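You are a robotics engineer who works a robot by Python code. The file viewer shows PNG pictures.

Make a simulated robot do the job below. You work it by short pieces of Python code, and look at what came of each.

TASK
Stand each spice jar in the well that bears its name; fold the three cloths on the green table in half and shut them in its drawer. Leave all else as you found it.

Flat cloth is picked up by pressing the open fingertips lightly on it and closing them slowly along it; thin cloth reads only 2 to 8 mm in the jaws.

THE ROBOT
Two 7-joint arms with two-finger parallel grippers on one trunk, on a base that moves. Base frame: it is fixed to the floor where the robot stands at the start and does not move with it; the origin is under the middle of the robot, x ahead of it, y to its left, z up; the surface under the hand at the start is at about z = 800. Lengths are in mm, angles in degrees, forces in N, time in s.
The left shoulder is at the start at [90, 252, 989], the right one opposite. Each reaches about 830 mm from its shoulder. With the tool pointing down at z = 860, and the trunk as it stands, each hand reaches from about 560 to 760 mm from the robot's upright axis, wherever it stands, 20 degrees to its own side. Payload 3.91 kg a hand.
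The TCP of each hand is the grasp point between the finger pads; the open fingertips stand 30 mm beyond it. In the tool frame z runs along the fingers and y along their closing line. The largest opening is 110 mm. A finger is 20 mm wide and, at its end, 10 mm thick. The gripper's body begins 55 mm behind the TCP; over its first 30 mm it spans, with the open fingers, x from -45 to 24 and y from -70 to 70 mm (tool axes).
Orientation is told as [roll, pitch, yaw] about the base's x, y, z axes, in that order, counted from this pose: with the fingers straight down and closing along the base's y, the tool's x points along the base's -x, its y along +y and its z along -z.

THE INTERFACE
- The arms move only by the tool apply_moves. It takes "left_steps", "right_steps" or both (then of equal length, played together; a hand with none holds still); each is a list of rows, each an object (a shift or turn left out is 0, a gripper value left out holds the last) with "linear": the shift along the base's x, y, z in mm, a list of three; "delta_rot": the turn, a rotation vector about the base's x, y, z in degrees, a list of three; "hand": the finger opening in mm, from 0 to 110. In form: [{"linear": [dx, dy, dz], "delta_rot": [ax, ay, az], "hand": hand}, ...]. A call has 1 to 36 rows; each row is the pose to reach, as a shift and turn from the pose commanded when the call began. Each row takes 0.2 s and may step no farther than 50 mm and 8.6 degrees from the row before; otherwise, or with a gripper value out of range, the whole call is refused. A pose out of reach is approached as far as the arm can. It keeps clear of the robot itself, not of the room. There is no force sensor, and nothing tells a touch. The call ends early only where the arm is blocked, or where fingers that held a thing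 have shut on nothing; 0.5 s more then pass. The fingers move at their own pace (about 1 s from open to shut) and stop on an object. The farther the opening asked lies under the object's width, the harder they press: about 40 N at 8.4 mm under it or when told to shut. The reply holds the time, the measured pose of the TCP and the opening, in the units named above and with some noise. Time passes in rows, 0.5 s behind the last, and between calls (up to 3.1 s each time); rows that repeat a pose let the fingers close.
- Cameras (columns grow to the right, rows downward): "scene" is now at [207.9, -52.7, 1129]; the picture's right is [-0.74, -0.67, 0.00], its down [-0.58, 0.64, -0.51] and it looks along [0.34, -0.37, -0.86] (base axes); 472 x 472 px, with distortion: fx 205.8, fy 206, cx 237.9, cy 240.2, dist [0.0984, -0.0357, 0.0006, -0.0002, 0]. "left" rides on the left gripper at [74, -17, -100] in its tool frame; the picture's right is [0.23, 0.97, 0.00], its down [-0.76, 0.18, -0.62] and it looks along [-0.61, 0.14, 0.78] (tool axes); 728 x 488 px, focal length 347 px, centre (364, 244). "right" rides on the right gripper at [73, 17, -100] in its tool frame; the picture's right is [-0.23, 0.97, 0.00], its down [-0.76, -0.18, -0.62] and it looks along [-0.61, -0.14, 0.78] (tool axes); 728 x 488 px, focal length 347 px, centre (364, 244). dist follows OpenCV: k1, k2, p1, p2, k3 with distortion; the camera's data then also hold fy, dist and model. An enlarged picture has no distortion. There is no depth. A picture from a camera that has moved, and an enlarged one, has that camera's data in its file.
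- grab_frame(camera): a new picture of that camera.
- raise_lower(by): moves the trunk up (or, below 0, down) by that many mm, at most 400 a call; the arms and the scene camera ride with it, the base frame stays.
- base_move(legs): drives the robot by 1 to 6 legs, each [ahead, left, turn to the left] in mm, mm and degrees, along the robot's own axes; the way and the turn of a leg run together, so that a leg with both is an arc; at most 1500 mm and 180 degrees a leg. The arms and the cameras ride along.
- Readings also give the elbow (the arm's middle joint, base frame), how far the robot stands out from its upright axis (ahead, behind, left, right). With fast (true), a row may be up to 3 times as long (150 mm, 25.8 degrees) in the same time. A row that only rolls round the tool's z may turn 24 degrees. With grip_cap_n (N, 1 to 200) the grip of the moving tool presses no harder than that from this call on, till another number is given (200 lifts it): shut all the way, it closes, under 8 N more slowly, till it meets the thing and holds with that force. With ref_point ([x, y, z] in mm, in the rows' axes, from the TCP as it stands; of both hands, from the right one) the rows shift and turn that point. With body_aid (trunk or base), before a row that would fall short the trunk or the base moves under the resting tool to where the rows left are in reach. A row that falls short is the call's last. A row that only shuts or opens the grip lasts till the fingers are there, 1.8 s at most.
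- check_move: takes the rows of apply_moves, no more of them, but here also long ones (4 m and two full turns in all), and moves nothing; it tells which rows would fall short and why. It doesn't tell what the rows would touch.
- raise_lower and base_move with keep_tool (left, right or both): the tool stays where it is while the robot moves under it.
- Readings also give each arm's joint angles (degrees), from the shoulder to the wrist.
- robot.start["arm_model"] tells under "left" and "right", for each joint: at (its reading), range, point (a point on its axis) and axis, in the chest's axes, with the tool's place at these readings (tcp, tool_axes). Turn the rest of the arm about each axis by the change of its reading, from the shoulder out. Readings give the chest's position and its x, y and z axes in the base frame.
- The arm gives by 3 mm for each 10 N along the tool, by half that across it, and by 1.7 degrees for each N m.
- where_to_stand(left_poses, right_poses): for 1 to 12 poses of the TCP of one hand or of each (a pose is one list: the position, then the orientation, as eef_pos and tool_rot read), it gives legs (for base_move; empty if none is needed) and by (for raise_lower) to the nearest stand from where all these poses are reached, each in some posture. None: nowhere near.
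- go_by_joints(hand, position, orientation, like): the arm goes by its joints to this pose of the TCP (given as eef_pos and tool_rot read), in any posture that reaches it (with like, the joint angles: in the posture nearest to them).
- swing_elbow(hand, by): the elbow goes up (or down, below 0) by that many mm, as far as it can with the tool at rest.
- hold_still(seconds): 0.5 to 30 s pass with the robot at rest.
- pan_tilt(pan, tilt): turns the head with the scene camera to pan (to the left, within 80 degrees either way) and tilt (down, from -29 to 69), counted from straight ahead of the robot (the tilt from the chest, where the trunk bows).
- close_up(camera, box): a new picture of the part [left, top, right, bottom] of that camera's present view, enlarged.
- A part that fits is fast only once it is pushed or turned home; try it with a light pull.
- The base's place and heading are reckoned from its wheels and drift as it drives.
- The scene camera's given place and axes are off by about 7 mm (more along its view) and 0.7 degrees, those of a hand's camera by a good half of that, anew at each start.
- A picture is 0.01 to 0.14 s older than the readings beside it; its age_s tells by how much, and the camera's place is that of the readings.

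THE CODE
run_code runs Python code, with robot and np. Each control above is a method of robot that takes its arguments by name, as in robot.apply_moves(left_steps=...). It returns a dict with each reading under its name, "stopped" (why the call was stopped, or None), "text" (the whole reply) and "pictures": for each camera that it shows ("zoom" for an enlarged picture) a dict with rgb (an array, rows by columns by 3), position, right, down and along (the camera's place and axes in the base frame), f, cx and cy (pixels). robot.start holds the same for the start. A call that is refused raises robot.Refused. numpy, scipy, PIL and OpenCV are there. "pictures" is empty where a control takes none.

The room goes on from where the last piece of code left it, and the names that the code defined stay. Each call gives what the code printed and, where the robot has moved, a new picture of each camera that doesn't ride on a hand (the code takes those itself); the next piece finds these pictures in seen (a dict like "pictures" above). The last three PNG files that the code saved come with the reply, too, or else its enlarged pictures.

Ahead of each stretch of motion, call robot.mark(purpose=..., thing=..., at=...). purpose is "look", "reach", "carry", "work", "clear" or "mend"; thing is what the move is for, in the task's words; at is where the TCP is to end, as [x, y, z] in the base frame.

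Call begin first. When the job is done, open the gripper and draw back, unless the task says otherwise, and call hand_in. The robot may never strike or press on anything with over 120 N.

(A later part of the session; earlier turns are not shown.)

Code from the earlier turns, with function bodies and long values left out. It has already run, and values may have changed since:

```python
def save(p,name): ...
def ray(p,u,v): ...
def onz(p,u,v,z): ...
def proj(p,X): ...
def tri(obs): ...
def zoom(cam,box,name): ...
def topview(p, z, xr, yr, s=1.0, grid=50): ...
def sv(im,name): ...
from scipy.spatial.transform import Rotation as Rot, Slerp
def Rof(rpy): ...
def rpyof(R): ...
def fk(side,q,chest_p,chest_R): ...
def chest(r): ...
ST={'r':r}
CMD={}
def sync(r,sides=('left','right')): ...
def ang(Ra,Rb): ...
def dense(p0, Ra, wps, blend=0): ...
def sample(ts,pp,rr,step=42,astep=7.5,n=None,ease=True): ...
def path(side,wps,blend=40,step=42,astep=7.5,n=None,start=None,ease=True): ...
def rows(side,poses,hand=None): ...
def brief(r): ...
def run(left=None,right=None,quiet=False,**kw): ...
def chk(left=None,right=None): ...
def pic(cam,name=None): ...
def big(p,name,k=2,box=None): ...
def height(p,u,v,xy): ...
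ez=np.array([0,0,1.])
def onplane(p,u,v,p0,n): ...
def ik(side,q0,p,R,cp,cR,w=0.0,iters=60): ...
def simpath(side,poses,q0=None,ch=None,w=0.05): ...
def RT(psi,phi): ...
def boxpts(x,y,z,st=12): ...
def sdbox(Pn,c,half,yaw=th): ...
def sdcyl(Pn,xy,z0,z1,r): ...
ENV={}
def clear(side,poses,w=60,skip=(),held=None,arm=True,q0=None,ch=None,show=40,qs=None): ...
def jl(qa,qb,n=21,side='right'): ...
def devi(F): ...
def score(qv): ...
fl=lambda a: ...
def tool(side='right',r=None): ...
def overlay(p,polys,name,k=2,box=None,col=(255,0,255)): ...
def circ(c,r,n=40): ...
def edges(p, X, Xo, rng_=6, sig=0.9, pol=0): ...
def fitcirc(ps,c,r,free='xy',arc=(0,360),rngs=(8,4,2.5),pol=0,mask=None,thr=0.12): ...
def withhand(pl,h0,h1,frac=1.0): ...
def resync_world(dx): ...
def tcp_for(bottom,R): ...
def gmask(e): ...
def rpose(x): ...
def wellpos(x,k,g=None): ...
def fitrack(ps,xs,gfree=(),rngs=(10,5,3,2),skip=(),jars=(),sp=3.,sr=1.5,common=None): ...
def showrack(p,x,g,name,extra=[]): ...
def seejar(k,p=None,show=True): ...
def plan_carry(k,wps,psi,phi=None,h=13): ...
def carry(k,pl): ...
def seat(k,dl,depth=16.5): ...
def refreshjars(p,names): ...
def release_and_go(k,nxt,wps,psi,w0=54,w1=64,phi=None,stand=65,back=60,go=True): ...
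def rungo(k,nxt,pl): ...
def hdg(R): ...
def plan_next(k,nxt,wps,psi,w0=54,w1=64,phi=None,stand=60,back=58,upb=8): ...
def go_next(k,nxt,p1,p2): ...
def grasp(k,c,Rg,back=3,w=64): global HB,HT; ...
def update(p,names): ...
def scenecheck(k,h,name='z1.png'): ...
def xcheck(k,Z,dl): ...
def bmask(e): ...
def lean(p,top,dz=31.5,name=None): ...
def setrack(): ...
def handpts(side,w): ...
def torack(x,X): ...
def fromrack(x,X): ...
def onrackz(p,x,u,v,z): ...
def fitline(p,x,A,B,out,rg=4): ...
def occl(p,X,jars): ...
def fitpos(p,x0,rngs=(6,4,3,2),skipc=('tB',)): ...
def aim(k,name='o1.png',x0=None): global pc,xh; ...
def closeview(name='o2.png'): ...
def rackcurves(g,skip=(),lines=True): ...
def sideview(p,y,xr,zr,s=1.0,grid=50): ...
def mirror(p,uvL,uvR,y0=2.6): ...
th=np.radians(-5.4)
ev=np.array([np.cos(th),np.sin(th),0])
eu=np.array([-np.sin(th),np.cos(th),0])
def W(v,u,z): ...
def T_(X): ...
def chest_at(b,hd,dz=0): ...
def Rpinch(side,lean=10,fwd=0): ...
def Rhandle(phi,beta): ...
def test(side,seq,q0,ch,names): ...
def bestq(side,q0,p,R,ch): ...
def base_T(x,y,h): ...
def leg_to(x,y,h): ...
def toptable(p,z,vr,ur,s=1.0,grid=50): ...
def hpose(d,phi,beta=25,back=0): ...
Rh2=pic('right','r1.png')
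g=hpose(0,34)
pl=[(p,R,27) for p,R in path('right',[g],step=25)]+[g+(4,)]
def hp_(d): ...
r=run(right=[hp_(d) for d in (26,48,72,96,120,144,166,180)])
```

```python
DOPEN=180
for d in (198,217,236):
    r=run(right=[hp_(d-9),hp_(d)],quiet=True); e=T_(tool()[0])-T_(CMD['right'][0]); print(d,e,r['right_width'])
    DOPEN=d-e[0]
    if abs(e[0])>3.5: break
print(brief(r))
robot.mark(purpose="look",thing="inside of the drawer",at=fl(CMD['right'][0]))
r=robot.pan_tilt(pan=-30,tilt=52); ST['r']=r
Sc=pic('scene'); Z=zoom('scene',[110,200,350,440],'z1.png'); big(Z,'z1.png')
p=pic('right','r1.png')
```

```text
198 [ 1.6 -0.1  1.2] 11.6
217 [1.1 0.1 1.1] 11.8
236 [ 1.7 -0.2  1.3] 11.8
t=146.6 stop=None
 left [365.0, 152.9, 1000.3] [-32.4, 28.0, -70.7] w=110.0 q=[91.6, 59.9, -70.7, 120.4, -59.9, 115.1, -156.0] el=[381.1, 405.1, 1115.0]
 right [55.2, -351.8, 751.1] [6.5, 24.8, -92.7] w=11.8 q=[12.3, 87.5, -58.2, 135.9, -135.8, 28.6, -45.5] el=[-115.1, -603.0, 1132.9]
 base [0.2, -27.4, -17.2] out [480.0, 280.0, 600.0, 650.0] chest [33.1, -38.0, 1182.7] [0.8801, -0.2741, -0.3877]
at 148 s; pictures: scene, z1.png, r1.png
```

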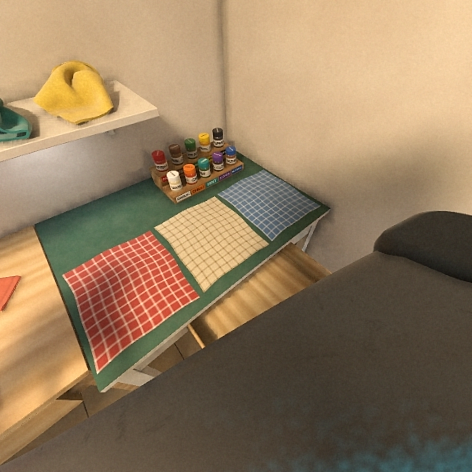

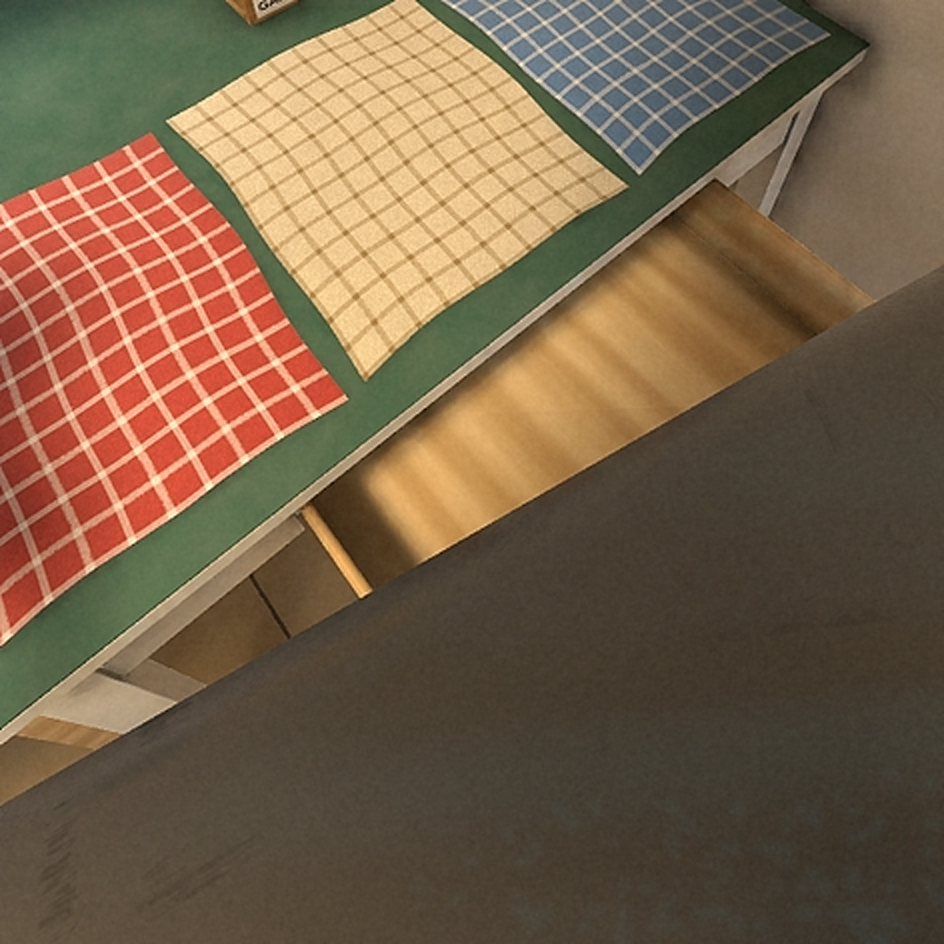

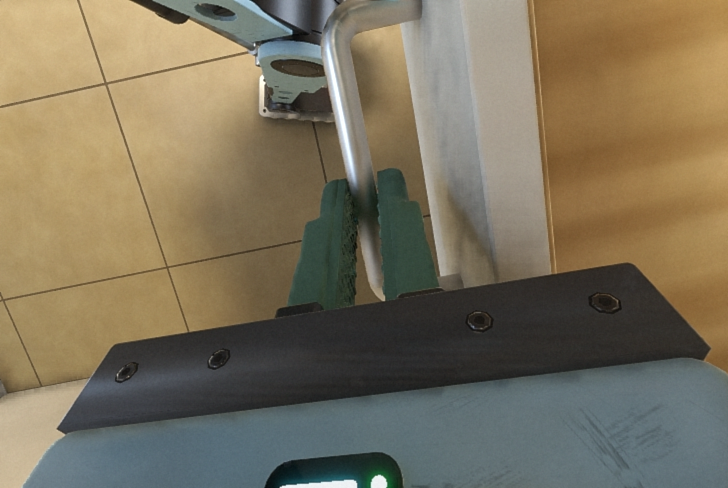

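```python
ENV['dfront']=lambda Pn: sdbox(Pn,W(-2-DOPEN+11,-4,727),[11,232,45],th)
ENV['dleft']=lambda Pn: sdbox(Pn,W(-DOPEN/2,214,727),[DOPEN/2,6,40],th)
ENV['dright']=lambda Pn: sdbox(Pn,W(-DOPEN/2,-222,727),[DOPEN/2,6,40],th)
ENV['dfloor']=lambda Pn: sdbox(Pn,W(-DOPEN/2,-4,690),[DOPEN/2,220,6],th)
def both(wl,wr,step=42,astep=7.5,n=None,**kw):
    a=path('left',wl,step=step,astep=astep,**kw);b=path('right',wr,step=step,astep=astep,**kw); n=n or max(len(a),len(b))
    return path('left',wl,step=step,astep=astep,n=n,**kw),path('right',wr,step=step,astep=astep,n=n,**kw)
from scipy.spatial import cKDTree
def handgap(pl,pr,w=40):
    A=np.concatenate(list(handpts('left',w).values()));B=np.concatenate(list(handpts('right',w).values()))
    return min(cKDTree(A@a[1].T+a[0]).query(B@b[1].T+b[0])[0].min() for a,b in zip(pl,pr))
RL=Rpinch('left',12);RR=Rpinch('right',12)
c0,R0_=CMD['right']
pr1=[(c0,R0_,27)]+[(p,R,27) for p,R in path('right',[(c0-R0_[:,2]*85,R0_,30),(W(-130,-10,880),Rpinch('right',18))])]
clear('right',pr1,show=30)
hl=W(191,369,885)+eu*12;hr=W(183,155,885)-eu*12
st=dict(CMD); CMD['right']=list(pr1[-1][:2])
pl2,pr2=both([(hl,RL)],[(W(60,90,900),Rpinch('right',14),80),(hr,RR)]); CMD['right']=st['right']
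print(len(pr1),len(pl2),handgap(pl2,pr2))
clear('left',pl2,w=110,show=60); clear('right',pr1+pr2,show=30)
pad=[tuple(CMD['left'])]*len(pr1)
chk(left=pad+pl2,right=pr1+pr2)
```

```text
ik err 10.6 q end [  44.6   70.3  -42.3  140.3 -104.2   78.9  -42.3]
  clear [(7.6, 'finger', 'dfront', 0), (21.2, 'body', 'dfront', 0), (28.2, 'finger', 'dfloor', 0)]
8 21 66.8063777027122
  ik err 0.0 q end [103.4  44.7 -94.7  97.1 -92.8  68.8 -26.2]
  clear [(54.1, 'finger', 'table', 20), (58.4, 'finger', 'wtable', 19)]
  ik err 10.6 q end [ 94.7  14.4 -78.7  71.1 -99.8  82.3 -47.5]
  clear [(7.6, 'finger', 'dfront', 0), (21.2, 'body', 'dfront', 0), (28.2, 'finger', 'dfloor', 0)]
right hand would fall short: row 4, 5, 6, 7 (row 4: joint 4 at its end (1 is at the shoulder); short by 15.0 mm and 1.0 degrees; another posture of the arm reaches the last pose; with body_aid the robot looks for a place from which the rows are in reach)
at 148 s; pictures: scene
```

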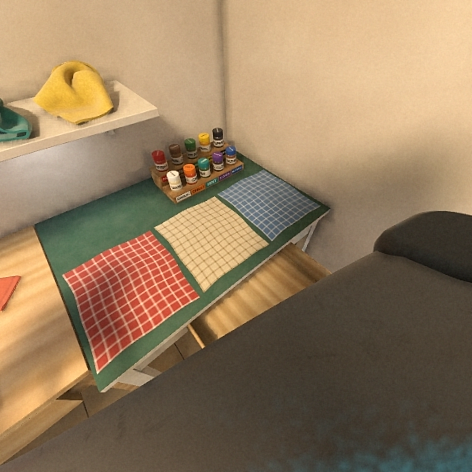

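```python
pr1=[(c0,R0_,27)]+[(p,R,27) for p,R in path('right',[(c0+ez*72-eu*55,Rhandle(0,30),20),(W(-125,-50,835),Rpinch('right',20))])]
clear('right',pr1,show=30)
st=dict(CMD); CMD['right']=list(pr1[-1][:2])
pl2,pr2=both([(hl,RL)],[(W(-40,10,885),Rpinch('right',17),60),(hr,RR)]); CMD['right']=st['right']
print(len(pr1),len(pl2),handgap(pl2,pr2))
clear('right',pr1+pr2,show=30)
pad=[tuple(CMD['left'])]*len(pr1)
chk(left=pad+pl2,right=pr1+pr2)
```

```text
ik err 0.0 q end [  29.9   71.3  -32.5  131.2 -103.9   73.   -55.9]
  clear [(7.6, 'finger', 'dfront', 0), (21.2, 'body', 'dfront', 0), (28.2, 'finger', 'dfloor', 0)]
8 21 66.8063777027122
  ik err 0.0 q end [  93.2   14.   -76.    71.1 -102.1   83.9  -47.9]
  clear [(7.6, 'finger', 'dfront', 0), (21.2, 'body', 'dfront', 0), (28.2, 'finger', 'dfloor', 0)]
every row is in reach
at 148 s; pictures: scene
```

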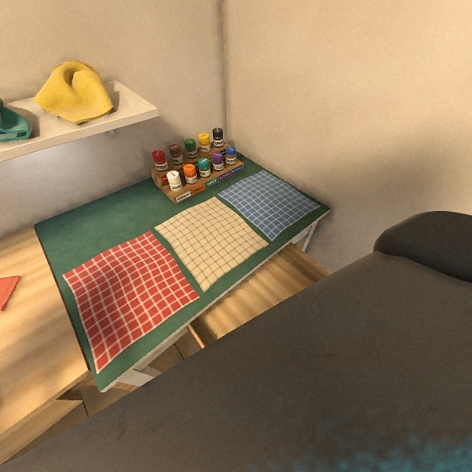

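```python
robot.mark(purpose="clear",thing="drawer handle",at=fl(pr1[-1][0]))
r=run(right=pr1)
Rd1=pic('right','r1.png')
```

```text
t=150.2 stop=None
 left [364.7, 153.4, 1000.9] [-32.4, 28.0, -70.7] w=110.0 q=[91.6, 59.9, -70.8, 120.4, -59.9, 115.1, -156.0] el=[381.1, 405.1, 1115.0]
 right [200.9, -388.5, 835.3] [-0.1, 19.8, -95.6] w=26.8 q=[32.9, 72.3, -36.0, 131.1, -103.6, 71.8, -55.2] el=[-75.1, -595.0, 1063.2]
 base [0.2, -27.4, -17.2] out [480.0, 280.0, 600.0, 640.0] chest [32.7, -37.5, 1182.8] [0.8803, -0.2742, -0.387]
at 150 s; pictures: scene, r1.png
```

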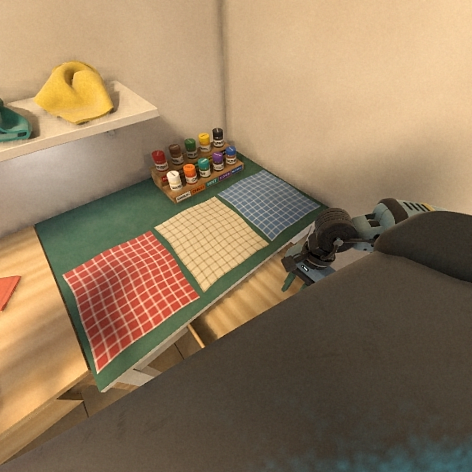

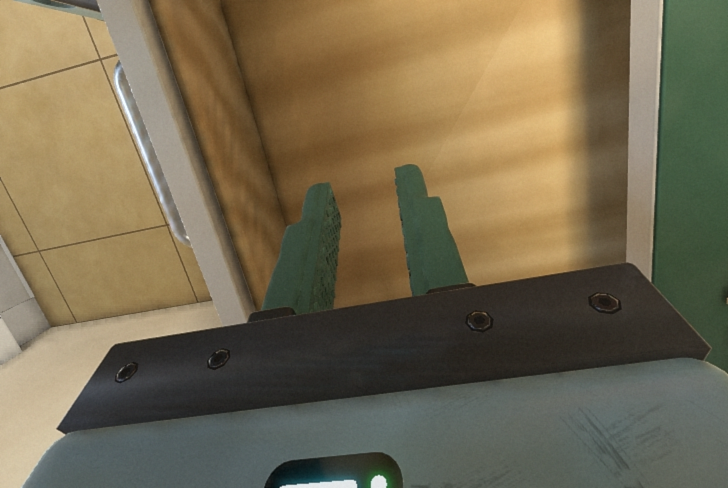

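```python
Zq=zoom('right',[90,0,330,160],'z1.png')
print('cam',T_(Rd1['position']))
print('table edge top',T_(onz(Rd1,662,50,800)),T_(onz(Rd1,654,250,800)),'bottom',T_(onplane(Rd1,630,50,W(-2,0,0),ev)),T_(onplane(Rd1,627,250,W(-2,0,0),ev)))
print('front outer top',T_(onplane(Rd1,100,5,W(-236,0,0),ev)),T_(onplane(Rd1,215,305,W(-236,0,0),ev)))
print('bar',T_(onz(Rd1,150,165,734.5)))
for z in (772,765): print(z,[T_(onz(Rd1,*uv,z))[0] for uv in [(100,5),(133,5),(150,5)]])
for v in (-218,-212,-206): print(v,T_(onplane(Rd1,228,5,W(v,0,0),ev)),T_(onplane(Rd1,272,175,W(v,0,0),ev)))
```

```text
cam [-107.3  -14.4  955.4]
table edge top [ -3.9 -10.8 800. ] [ -3.7 -92.3 800. ] bottom [ -2.   -7.3 778.1] [  -2.  -100.8  778.3]
front outer top [-236.    70.   767.8] [-236.   -95.9  770.9]
bar [-267.7   -5.4  734.5]
772 [np.float64(-233.1009627353242), np.float64(-217.04378441451018), np.float64(-208.8549865686009)]
765 [np.float64(-237.90158918880545), np.float64(-221.23154146643364), np.float64(-212.73019408442096)]
-218 [-218.   101.2  641.5] [-218.   -33.6  656.9]
-212 [-212.    94.9  658.5] [-212.   -32.5  673. ]
-206 [-206.    88.6  675.5] [-206.   -31.5  689.2]
at 150 s; pictures: z1.png
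```

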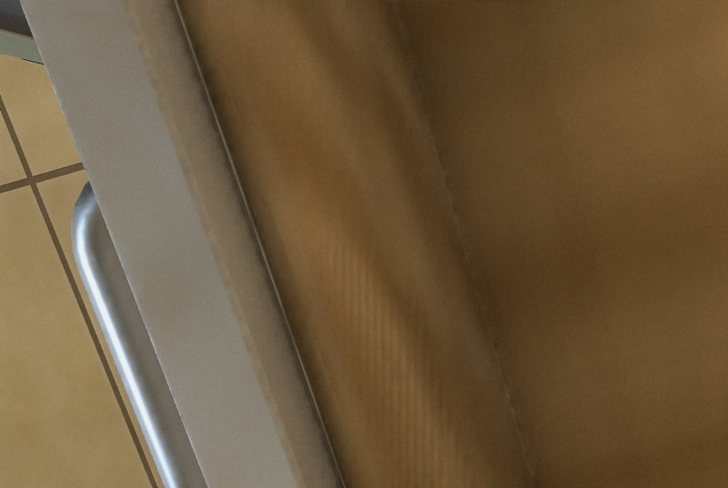

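```python
for v in (-207,-203): print(v,T_(onplane(Zq,400,2,W(v,0,0),ev)),T_(onplane(Zq,531,475,W(v,0,0),ev)))
robot.mark(purpose="look",thing="red cloth",at=fl(CMD['right'][0]))
r=robot.pan_tilt(pan=-4,tilt=45); ST['r']=r
Sc0=pic('scene')
Zc0=zoom('scene',[130,240,300,400],'z1.png')
OPEN=44
pl2,pr2=both([(hl,RL)],[(W(-40,10,885),Rpinch('right',17),60),(hr,RR)])
robot.mark(purpose="reach",thing="red cloth",at=fl(W(183,155,828)))
r=run(left=withhand(pl2,110,OPEN),right=withhand(pr2,27,OPEN))
La=pic('left','l1.png');Ra_=pic('right','r1.png')
```

```text
-207 [-207.    89.7  682.2] [-207.   -17.   689.5]
-203 [-203.    85.5  693.2] [-203.   -16.9  700.1]
t=156.2 stop=None
 left [555.6, 10.7, 884.6] [-0.3, 12.0, 84.4] w=44.0 q=[93.8, 44.4, -81.4, 97.1, -98.8, 76.0, -27.0] el=[423.0, 325.9, 1095.0]
 right [525.0, -225.0, 885.0] [0.1, 11.9, -95.4] w=44.8 q=[82.5, 9.5, -56.9, 71.2, -118.5, 95.4, -52.0] el=[248.9, -400.1, 1021.2]
 base [0.2, -27.4, -17.2] out [620.0, 280.0, 540.0, 360.0] chest [33.0, -37.6, 1182.4] [0.8799, -0.2741, -0.3881]
at 156 s; pictures: scene, z1.png, l1.png, r1.png
```

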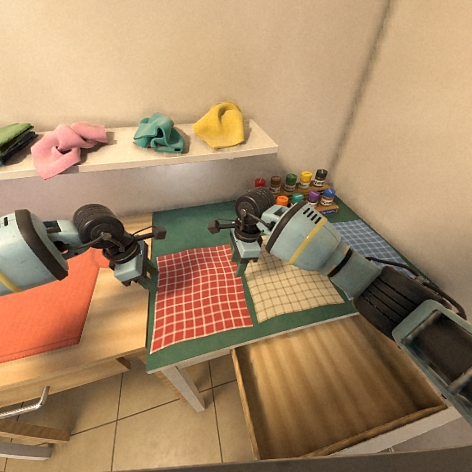

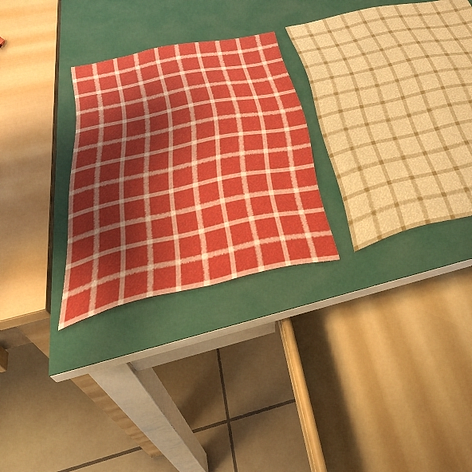

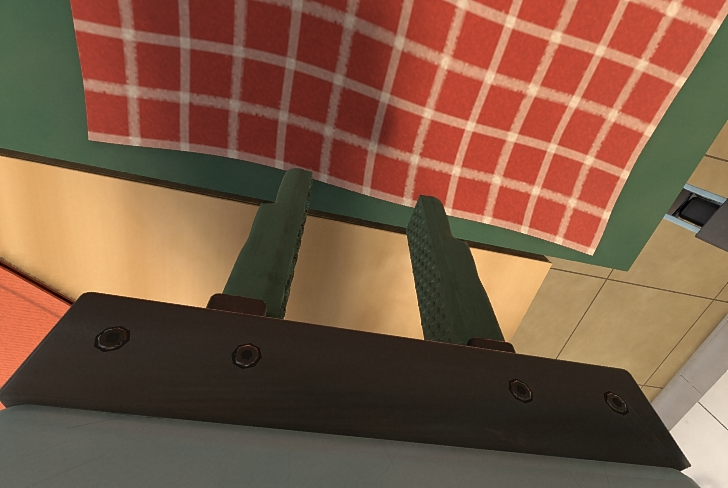

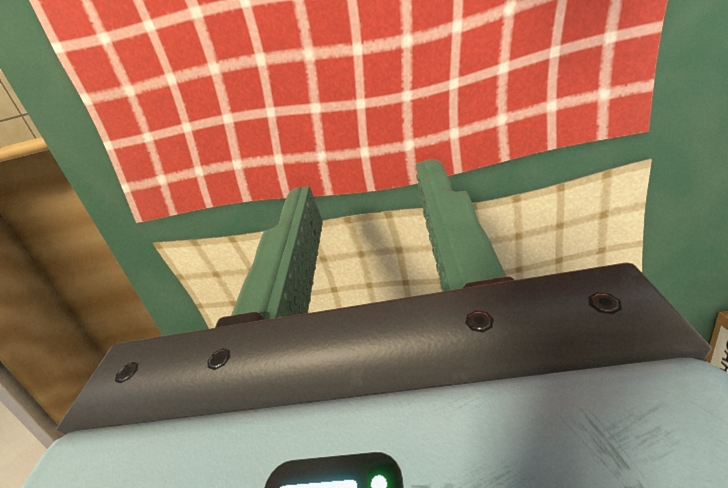

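```python
a=toptable(La,802,(0,380),(110,440),2.2,grid=25); b=toptable(Ra_,802,(0,380),(110,440),2.2,grid=25)
sv(np.concatenate([a,b],1),'t1.png')
print('L corners',T_(onz(La,88,139,802)),T_(onz(La,593,254,802)))
print('R corners',T_(onz(Ra_,136,221,802)),T_(onz(Ra_,649,131,802)))
tp,TR=tool('left')
pol=[np.array([[10,s*22,-55],[10,s*22,30],[-10,s*22,30],[-10,s*22,-55]])@TR.T+tp for s in(1,-1)]+[np.array([[24,-70,-55],[24,70,-55]])@TR.T+tp]
overlay(La,pol,'o1.png')
```

```text
L corners [335.5 393.  802. ] [ 27.8 401.2 802. ]
R corners [ 29.6 144.5 802. ] [331.2 134.5 802. ]
at 156 s; pictures: t1.png, o1.png
```

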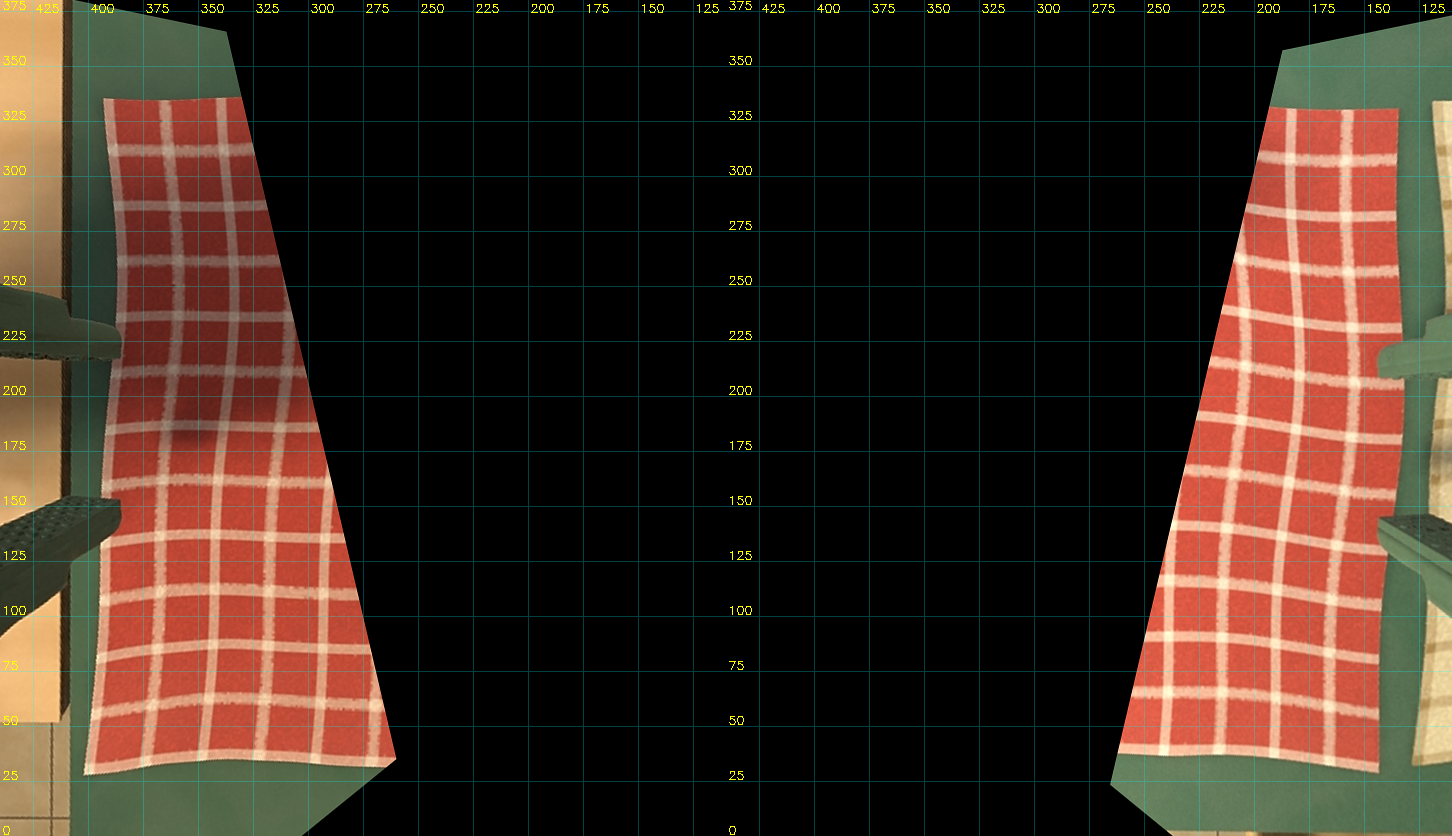

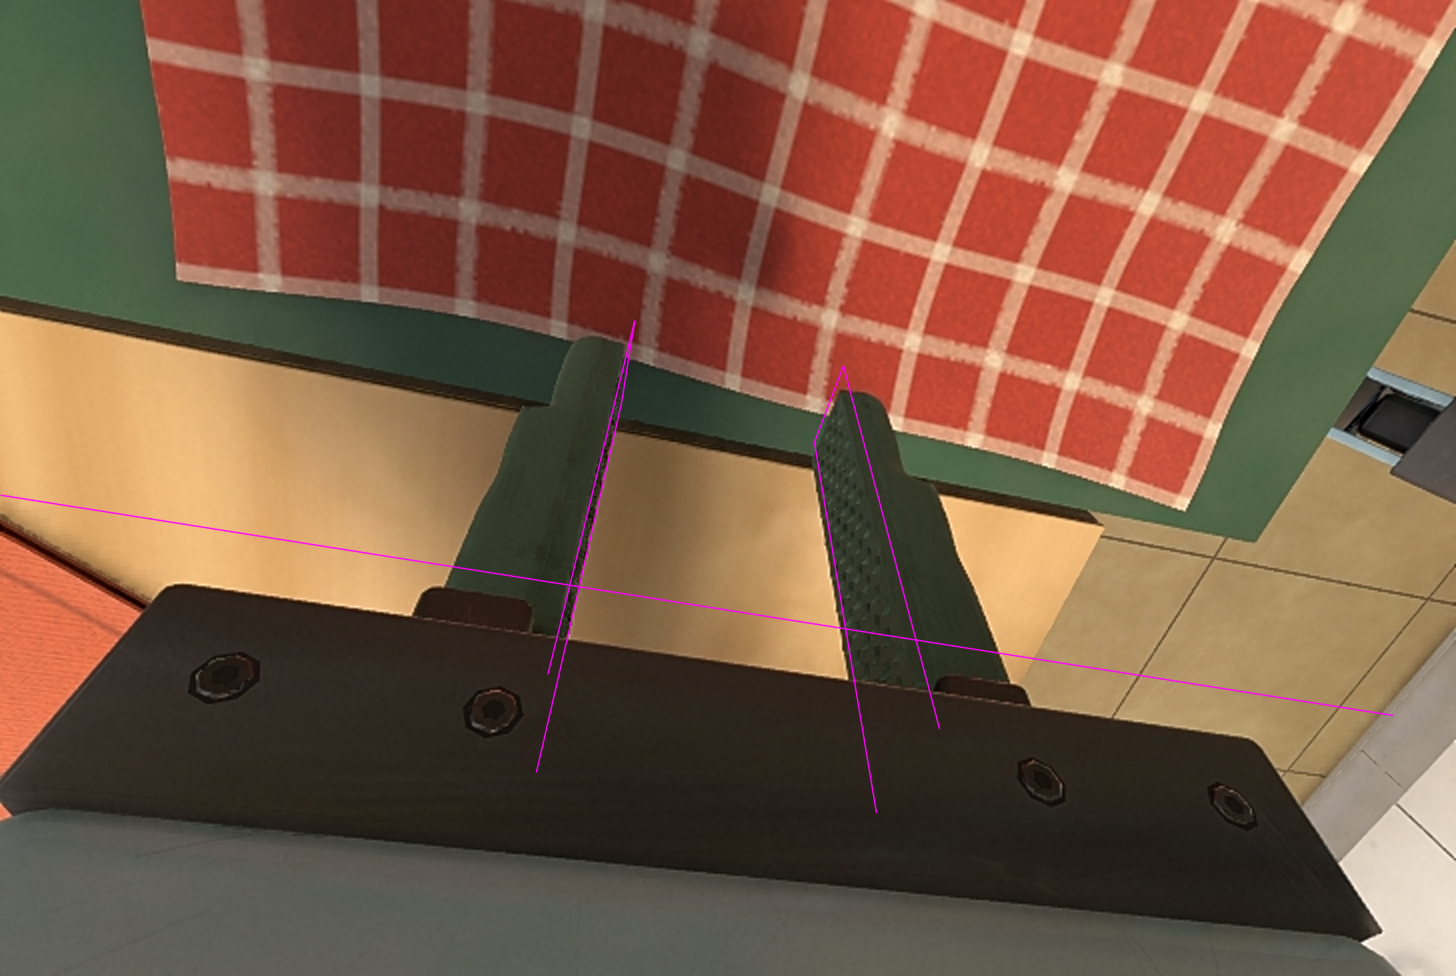

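```python
def fixL(p):
    q=dict(p); q['position']=np.array(p['position'])-4.7*np.array(p['down']); return q
def tcp_tip(tip,R): return np.array(tip)-R[:,2]*30
ZP=801.0
gl=tcp_tip(W(183.5,369,ZP),RL); gr=tcp_tip(W(181,151,ZP),RR)
pl,pr=both([(gl+ez*12,RL),(gl,RL)],[(gr+ez*12,RR),(gr,RR)],step=16,blend=0)
print(handgap(pl,pr),len(pl))
r=run(left=[p+(OPEN,) for p in pl],right=[p+(OPEN,) for p in pr],quiet=True)
def errs(): return [T_(tool(s)[0])-T_(CMD[s][0]) for s in ('left','right')]
print(errs())
Lb=pic('left','l1.png');Rb_=pic('right','r1.png')
```

```text
59.18023536819145 5
[array([0.1, 0.2, 5.6]), array([1.3, 0.5, 5.8])]
at 158 s; pictures: scene, l1.png, r1.png
```

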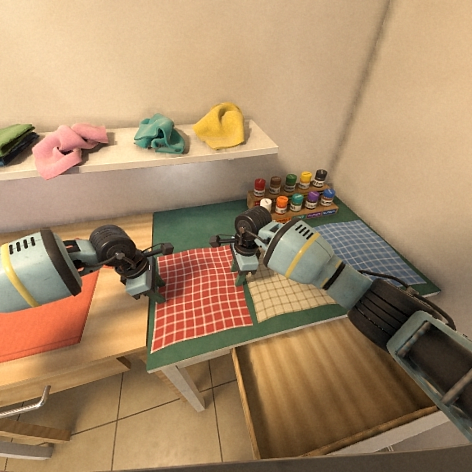

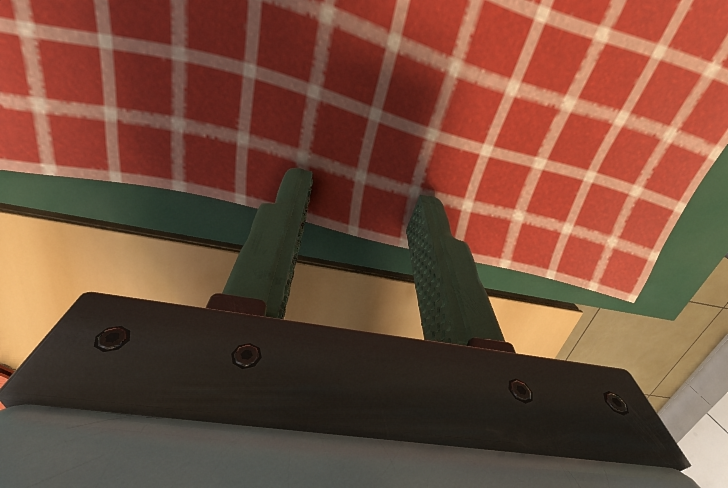

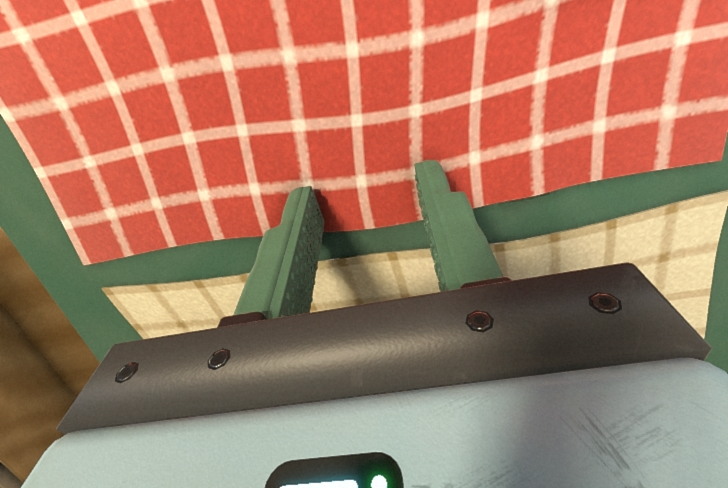

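```python
e=errs(); ZC=ZP+np.mean([e[0][2],e[1][2]])
gl=gl+ez*(e[0][2]-2.0); gr=gr+ez*(e[1][2]-2.0)
robot.mark(purpose="work",thing="red cloth, pinching its midline",at=fl(gr))
hs=[OPEN,39,34,29,24,19,14,9,0,0]
r=run(left=[(gl,RL,h) for h in hs],right=[(gr,RR,h) for h in hs],quiet=True)
print(errs(),r['left_width'],r['right_width'],r['clock'])
Lb=pic('left','l1.png');Rb_=pic('right','r1.png'); Z=zoom('scene',[130,235,290,365],'z1.png')
```

```text
[array([ 0.2, -0.3,  2.1]), array([0. , 0.6, 2. ])] 2.2 2.2 162.0
at 162 s; pictures: scene, l1.png, r1.png, z1.png
```

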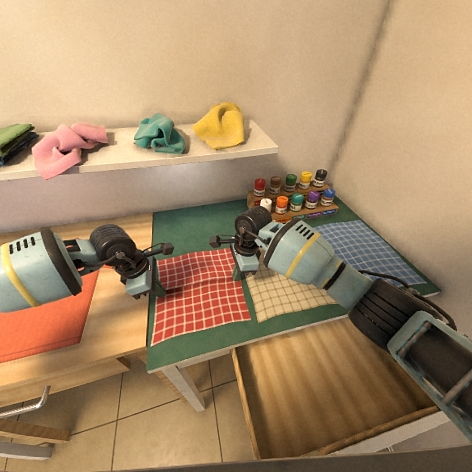

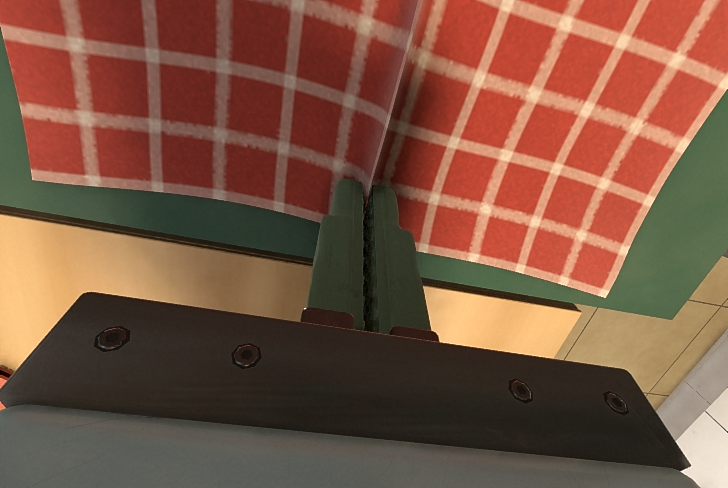

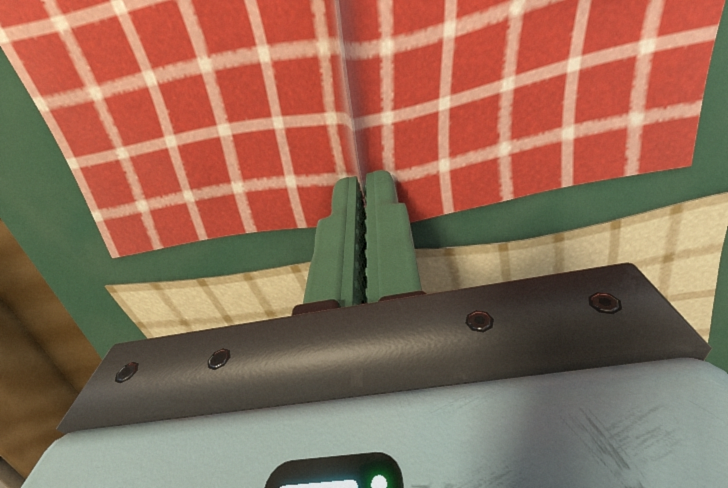

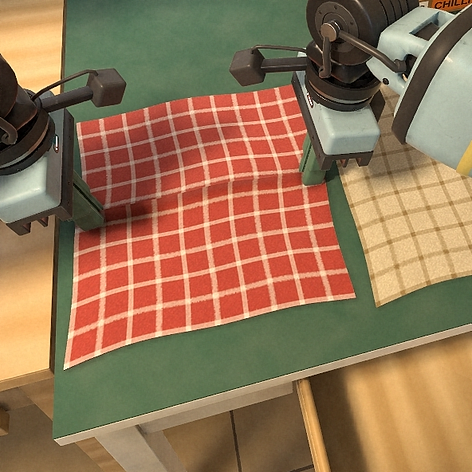

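```python
print('L',T_(onz(fixL(Lb),32,180,804)),T_(onz(fixL(Lb),605,297,804)),T_(tool('left')[0]))
print('R',T_(onz(Rb_,113,257,804)),T_(onz(Rb_,692,166,804)),T_(tool('right')[0]))
def pair(dv,du,dz,fwd=0,sq=0):
    # rigid shift of both fingertips from the pinch; fwd tips the tools about the fingertips
    out=[]
    for s,g0,R in (('left',GL,RL),('right',GR,RR)):
        tip=g0+R[:,2]*30+ev*dv+eu*(du+(-sq if s=='left' else sq))+ez*dz; R2=Rot.from_rotvec(-eu*np.radians(fwd)).as_matrix()@R
        out.append((tip-R2[:,2]*30,R2))
    return out
def runpairs(L,hand=None,**kw):
    ps=[pair(*a) for a in L]; hs=hand if isinstance(hand,(list,tuple)) else [hand]*len(ps)
    return run(left=[p[0]+(h,) for p,h in zip(ps,hs)],right=[p[1]+(h,) for p,h in zip(ps,hs)],**kw)
def chkpairs(L):
    ps=[pair(*a) for a in L]; return chk(left=[p[0] for p in ps],right=[p[1] for p in ps])
GL=gl+ez*2;GR=gr+ez*2
L=[(0,0,z,0,1) for z in (8,25,50,75,100,122,140,152,158)]
chkpairs(L); ps=[pair(*a) for a in L]; clear('left',[p[0] for p in ps],w=2,show=60);clear('right',[p[1] for p in ps],w=2,show=60)
robot.mark(purpose="work",thing="red cloth, folding it in half",at=fl(ps[-1][1][0]))
r=runpairs(L)
Lb=pic('left','l1.png');Rb_=pic('right','r1.png'); Z=zoom('scene',[110,180,310,360],'z1.png')
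```

```text
L [317.  387.1 804. ] [ 49.2 394.4 804. ] [183.7 375.  836. ]
R [ 49.4 144.1 804. ] [313.9 134.5 804. ] [181.  145.4 836.1]
every row is in reach
  ik err 0.0 q end [106.1  45.2 -80.5 101.2 -89.   84.5 -22.7]
  clear [(13.0, 'finger', 'table', 0), (40.6, 'finger', 'wtable', 0)]
  ik err 0.0 q end [101.2  14.1 -70.5  74.7 -97.   94.1 -43.7]
  clear [(13.2, 'finger', 'table', 0)]
t=164.3 stop=None
 left [547.4, 4.7, 994.0] [0.1, 11.9, 84.3] w=2.2 q=[103.6, 44.8, -76.9, 101.1, -90.4, 86.8, -22.9] el=[432.0, 326.1, 1140.9]
 right [523.2, -222.2, 993.9] [0.1, 12.2, -95.2] w=2.2 q=[94.8, 11.3, -59.4, 75.0, -106.3, 101.3, -45.3] el=[268.8, -417.0, 1087.9]
 base [0.2, -27.4, -17.2] out [620.0, 280.0, 540.0, 370.0] chest [32.7, -37.7, 1183.1] [0.8805, -0.2742, -0.3866]
at 166 s; pictures: scene, l1.png, r1.png, z1.png
```

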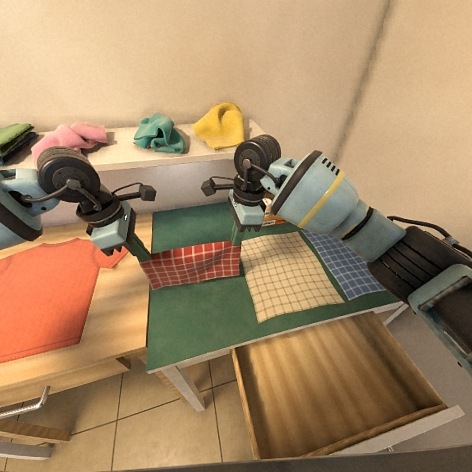

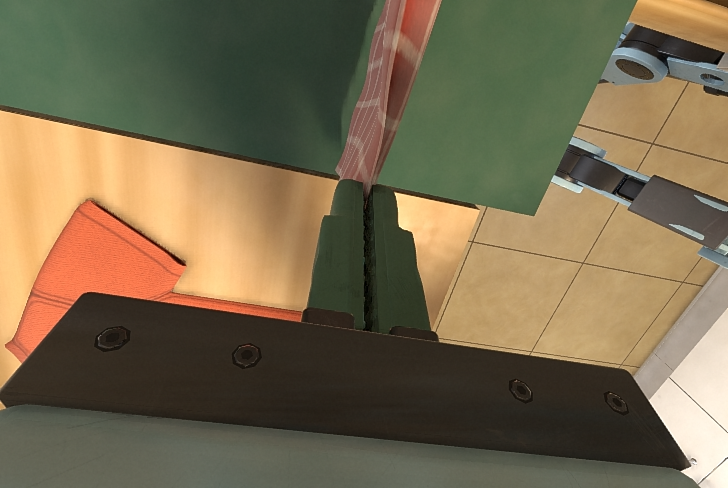

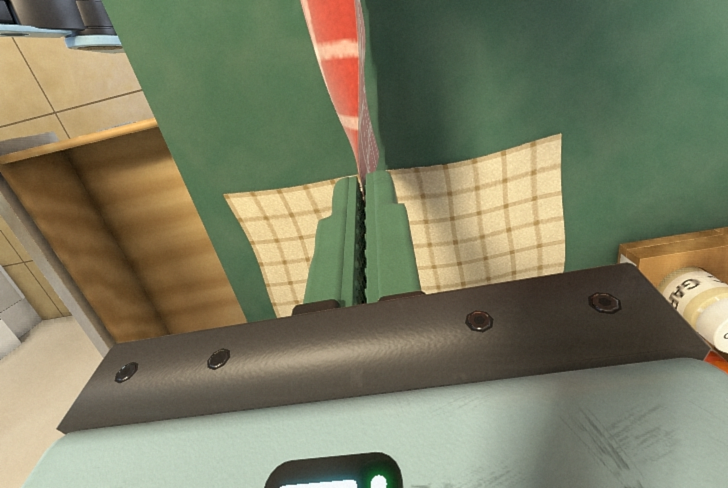

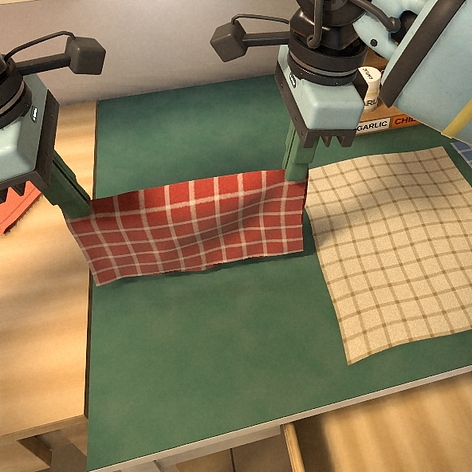

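```python
def tipof(s): 
    p,R=CMD[s]; return T_(p+R[:,2]*30)
T0=(T_(GL+RL[:,2]*30)+T_(GR+RR[:,2]*30))/2; print(T0)
def absp(v,u,z,fwd=0,sq=1): return (v-T0[0],u-T0[1],z-T0[2],fwd,sq)
def curve(pts,step=35,blend=50,n=None,ease=True):
    I=np.eye(3); return [p for p,_ in path('right',[(np.array(q,float),I) for q in pts[1:]],start=(np.array(pts[0],float),I),step=step,blend=blend,n=n,ease=ease)]
UC=15
cur=(tipof('left')+tipof('right'))/2
C1=curve([cur,(30,UC+30,962),(-14,UC,940),(-15,UC,850)],step=32,blend=60)
C2=curve([(-15,UC,850),(-20,UC,832),(-160,UC,706)],step=20,blend=10)
L1_=[absp(*c) for c in C1];L2_=[absp(*c) for c in C2]
print(len(C1),len(C2)); chkpairs(L1_+L2_); ps=[pair(*a) for a in L1_+L2_]
clear('left',[p[0] for p in ps],w=2,show=40);clear('right',[p[1] for p in ps],w=2,show=40)
Sd=pic('scene'); Zd2=zoom('scene',[220,300,460,470],'z1.png'); big(Zd2,'z1.png')
```

```text
[182.2 260.  806.7]
14 12
every row is in reach
  ik err 0.0 q end [  81.3   -3.8 -112.6  102.3 -133.3   70.3   39.7]
  clear [(7.8, 'finger', 'dfloor', 25), (11.8, 'body', 'dfront', 25), (25.1, 'body', 'dleft', 25), (27.6, 'finger', 'table', 15), (38.5, 'finger', 'dfront', 25)]
  ik err 0.0 q end [  63.9   77.8  -89.1  121.7 -116.3   50.1  -53.5]
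  clear [(8.0, 'finger', 'dfloor', 25), (12.0, 'body', 'dfront', 25), (29.3, 'finger', 'table', 15), (36.0, 'finger', 'dfront', 25)]
at 166 s; pictures: scene, z1.png
```

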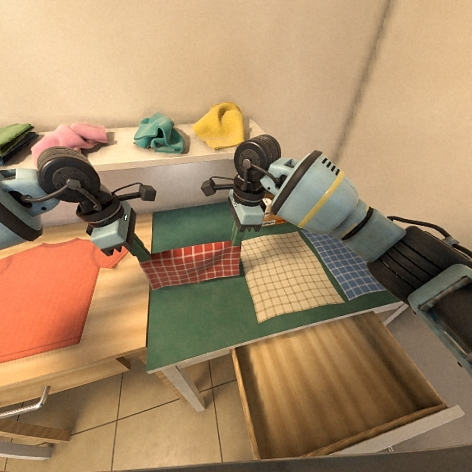

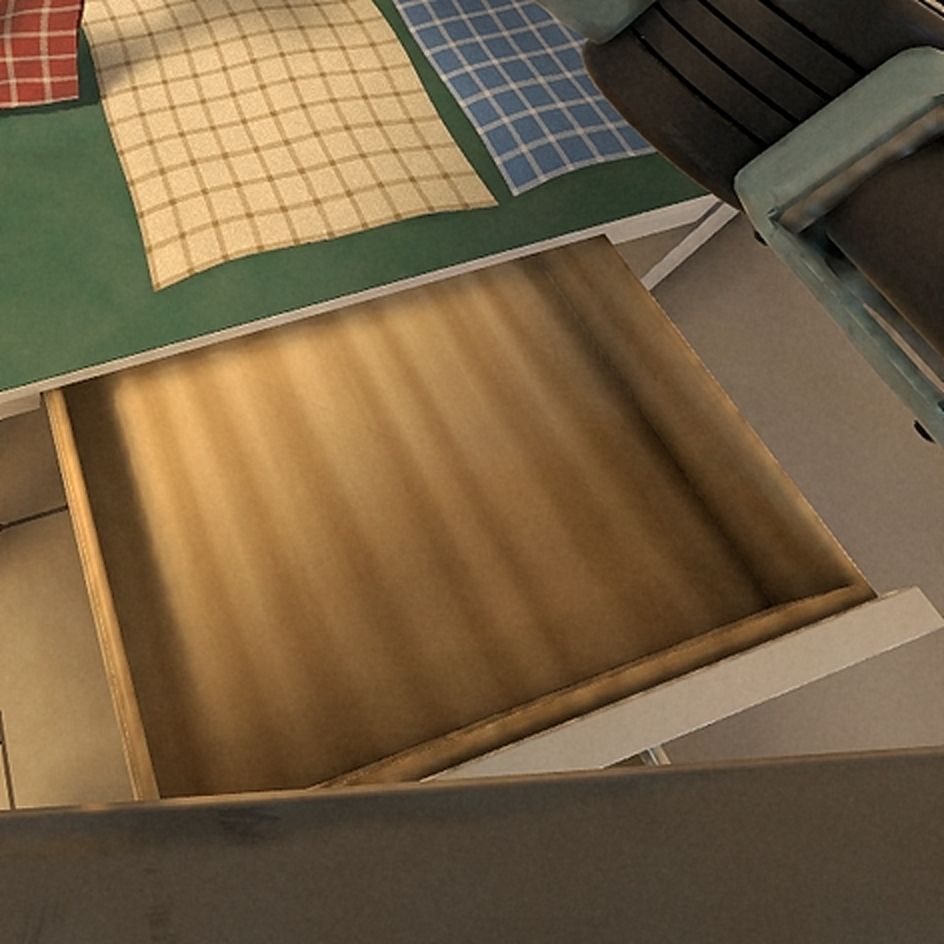

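```python
q=lambda u,v:(u/2-.25,v/2-.25)
print('table edge',T_(onz(Zd2,*q(300,318),800)),'right wall top',T_(onz(Zd2,*q(606,235),770)),T_(onz(Zd2,*q(877,596),770)),'left wall',T_(onz(Zd2,*q(62,392),770)),T_(onz(Zd2,*q(158,796),770)))
uw=T_(onz(Zd2,*q(740,415),770))[1]+10
print(uw,T_(onplane(Zd2,*q(560,287),W(0,uw,0),eu)),T_(onplane(Zd2,*q(768,600),W(0,uw,0),eu)))
robot.mark(purpose="carry",thing="red cloth, folded, into the drawer",at=fl(ps[-1][1][0]))
r=runpairs(L1_)
Lc=pic('left','l1.png');Rc_=pic('right','r1.png')
```

```text
table edge [ -9.4  45.8 800. ] right wall top [  -6.3 -208.   770. ] [-225.7 -202.6  770. ] left wall [ -1.1 203.2 770. ] [-191.1  206.7  770. ]
-194.26223612104093 [ -13.  -194.3  705.2] [-214.4 -194.3  694.1]
t=168.9 stop=None
 left [328.1, -220.0, 879.1] [0.0, 12.3, 84.5] w=2.2 q=[96.0, 6.8, -92.9, 103.4, -111.4, 77.6, 19.4] el=[433.2, 111.9, 1078.0]
 right [304.1, -447.9, 879.1] [0.0, 12.0, -95.4] w=2.2 q=[71.5, 65.4, -60.0, 114.1, -97.8, 82.5, -58.2] el=[14.2, -602.1, 1079.9]
 base [0.2, -27.4, -17.2] out [480.0, 280.0, 320.0, 620.0] chest [32.7, -37.7, 1183.0] [0.8805, -0.2743, -0.3867]
at 170 s; pictures: scene, l1.png, r1.png
```

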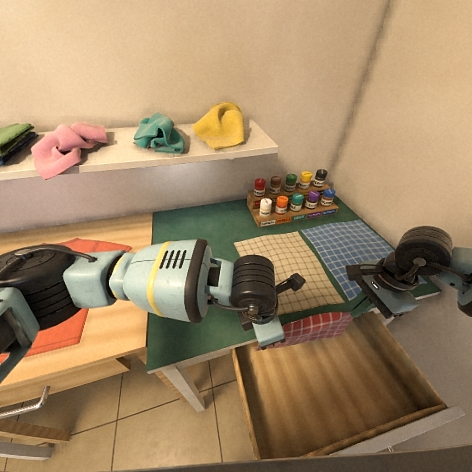

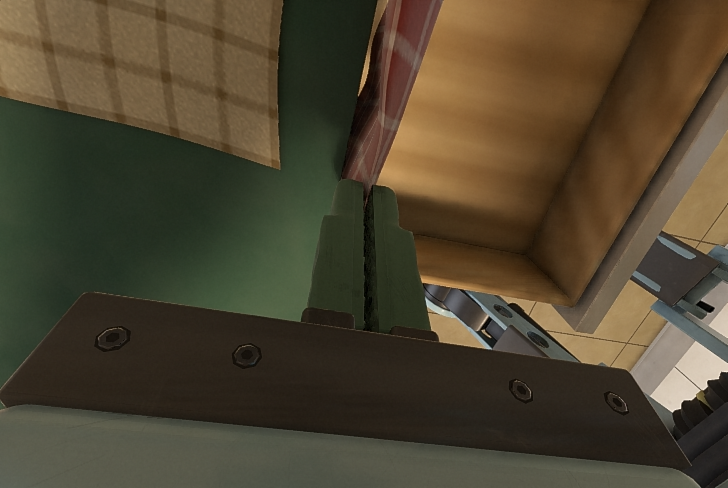

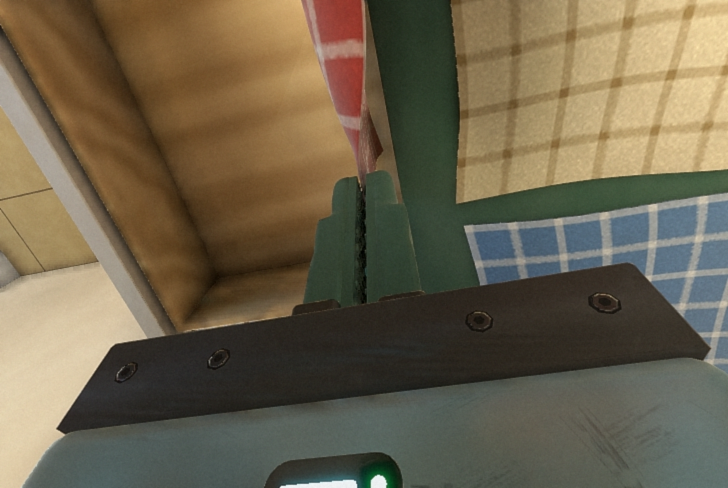

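```python
Zr_=zoom('right',[60,0,330,340],'z1.png')
def lineplane(p,a,b):
    n=np.cross(ray(p,*a)[0],ray(p,*b)[0]); return n/np.linalg.norm(n),np.array(p['position'])
def linevz(A,B,u):
    M=np.array([[A[0]@ev,A[0]@ez],[B[0]@ev,B[0]@ez]]); o=W(0,u,0)
    return np.linalg.solve(M,[A[0]@(A[1]-o),B[0]@(B[1]-o)])
A=lineplane(Zq,(400,2),(531,475)); B=lineplane(Rc_,(216,278),(122,70))
print('floor junction v,z',linevz(A,B,0),linevz(A,B,-50))
for z in (690,696): print(z,T_(onz(Rc_,216,278,z)),T_(onz(fixL(Lc),527,254,z)))
for z in (760,770): print(z,T_(onz(Rc_,178,333,z)),T_(onz(fixL(Lc),572,305,z)))
print('panel top corner',T_(onz(fixL(Lc),590,334,774)),T_(onz(fixL(Lc),576,330,774)))
print('table edge',T_(onz(Rc_,380,60,803)),T_(onz(fixL(Lc),372,30,803)))
```

```text
floor junction v,z [-208.9  683.2] [-209.9  684.1]
690 [-210.5 -202.6  690. ] [-206.1  196.9  690. ]
696 [-206.3 -199.5  696. ] [-201.9  194.4  696. ]
760 [-220.4 -214.6  760. ] [-216.2  206.3  760. ]
770 [-210.9 -207.5  770. ] [-206.6  200.6  770. ]
panel top corner [-232.7  222.8  774. ] [-218.6  221.   774. ]
table edge [  0.1 -43.9 803. ] [ -3.9  56.  803. ]
at 170 s; pictures: z1.png
```

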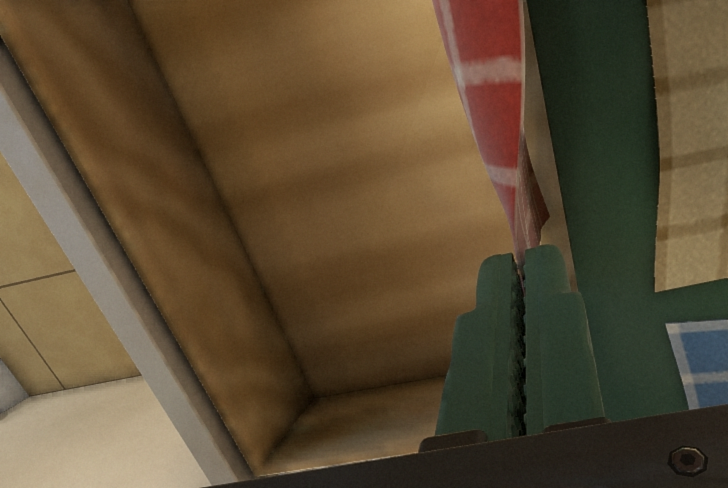

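```python
B=lineplane(Zr_,(135,8),(313,397)); print(linevz(A,B,-30))
C2=curve([(-15,UC,850),(-19,UC,830),(-158,UC,703)],step=18,blend=10)
L2_=[absp(*c) for c in C2]; ps=[pair(*a) for a in L2_]
r=runpairs(L2_); print(errs())
Lc=pic('left','l1.png');Rc_=pic('right','r1.png'); Z=zoom('scene',[220,300,460,470],'z1.png')
```

```text
[-211.6  678.2]
t=173.3 stop=None
 left [185.4, -206.5, 732.2] [-0.1, 12.0, 84.6] w=2.2 q=[77.2, -2.2, -109.2, 101.7, -135.7, 73.2, 36.0] el=[365.0, 79.8, 974.9]
 right [161.6, -433.7, 731.7] [-0.1, 11.7, -95.6] w=2.2 q=[46.7, 76.3, -69.9, 121.1, -117.3, 54.0, -55.4] el=[-69.1, -601.9, 1083.1]
 base [0.2, -27.4, -17.2] out [400.0, 280.0, 310.0, 640.0] chest [32.7, -37.6, 1183.0] [0.8805, -0.2742, -0.3867]
[array([-0. ,  0.3, -0. ]), array([ 0.2,  0.3, -0.7])]
at 173 s; pictures: scene, l1.png, r1.png, z1.png
```

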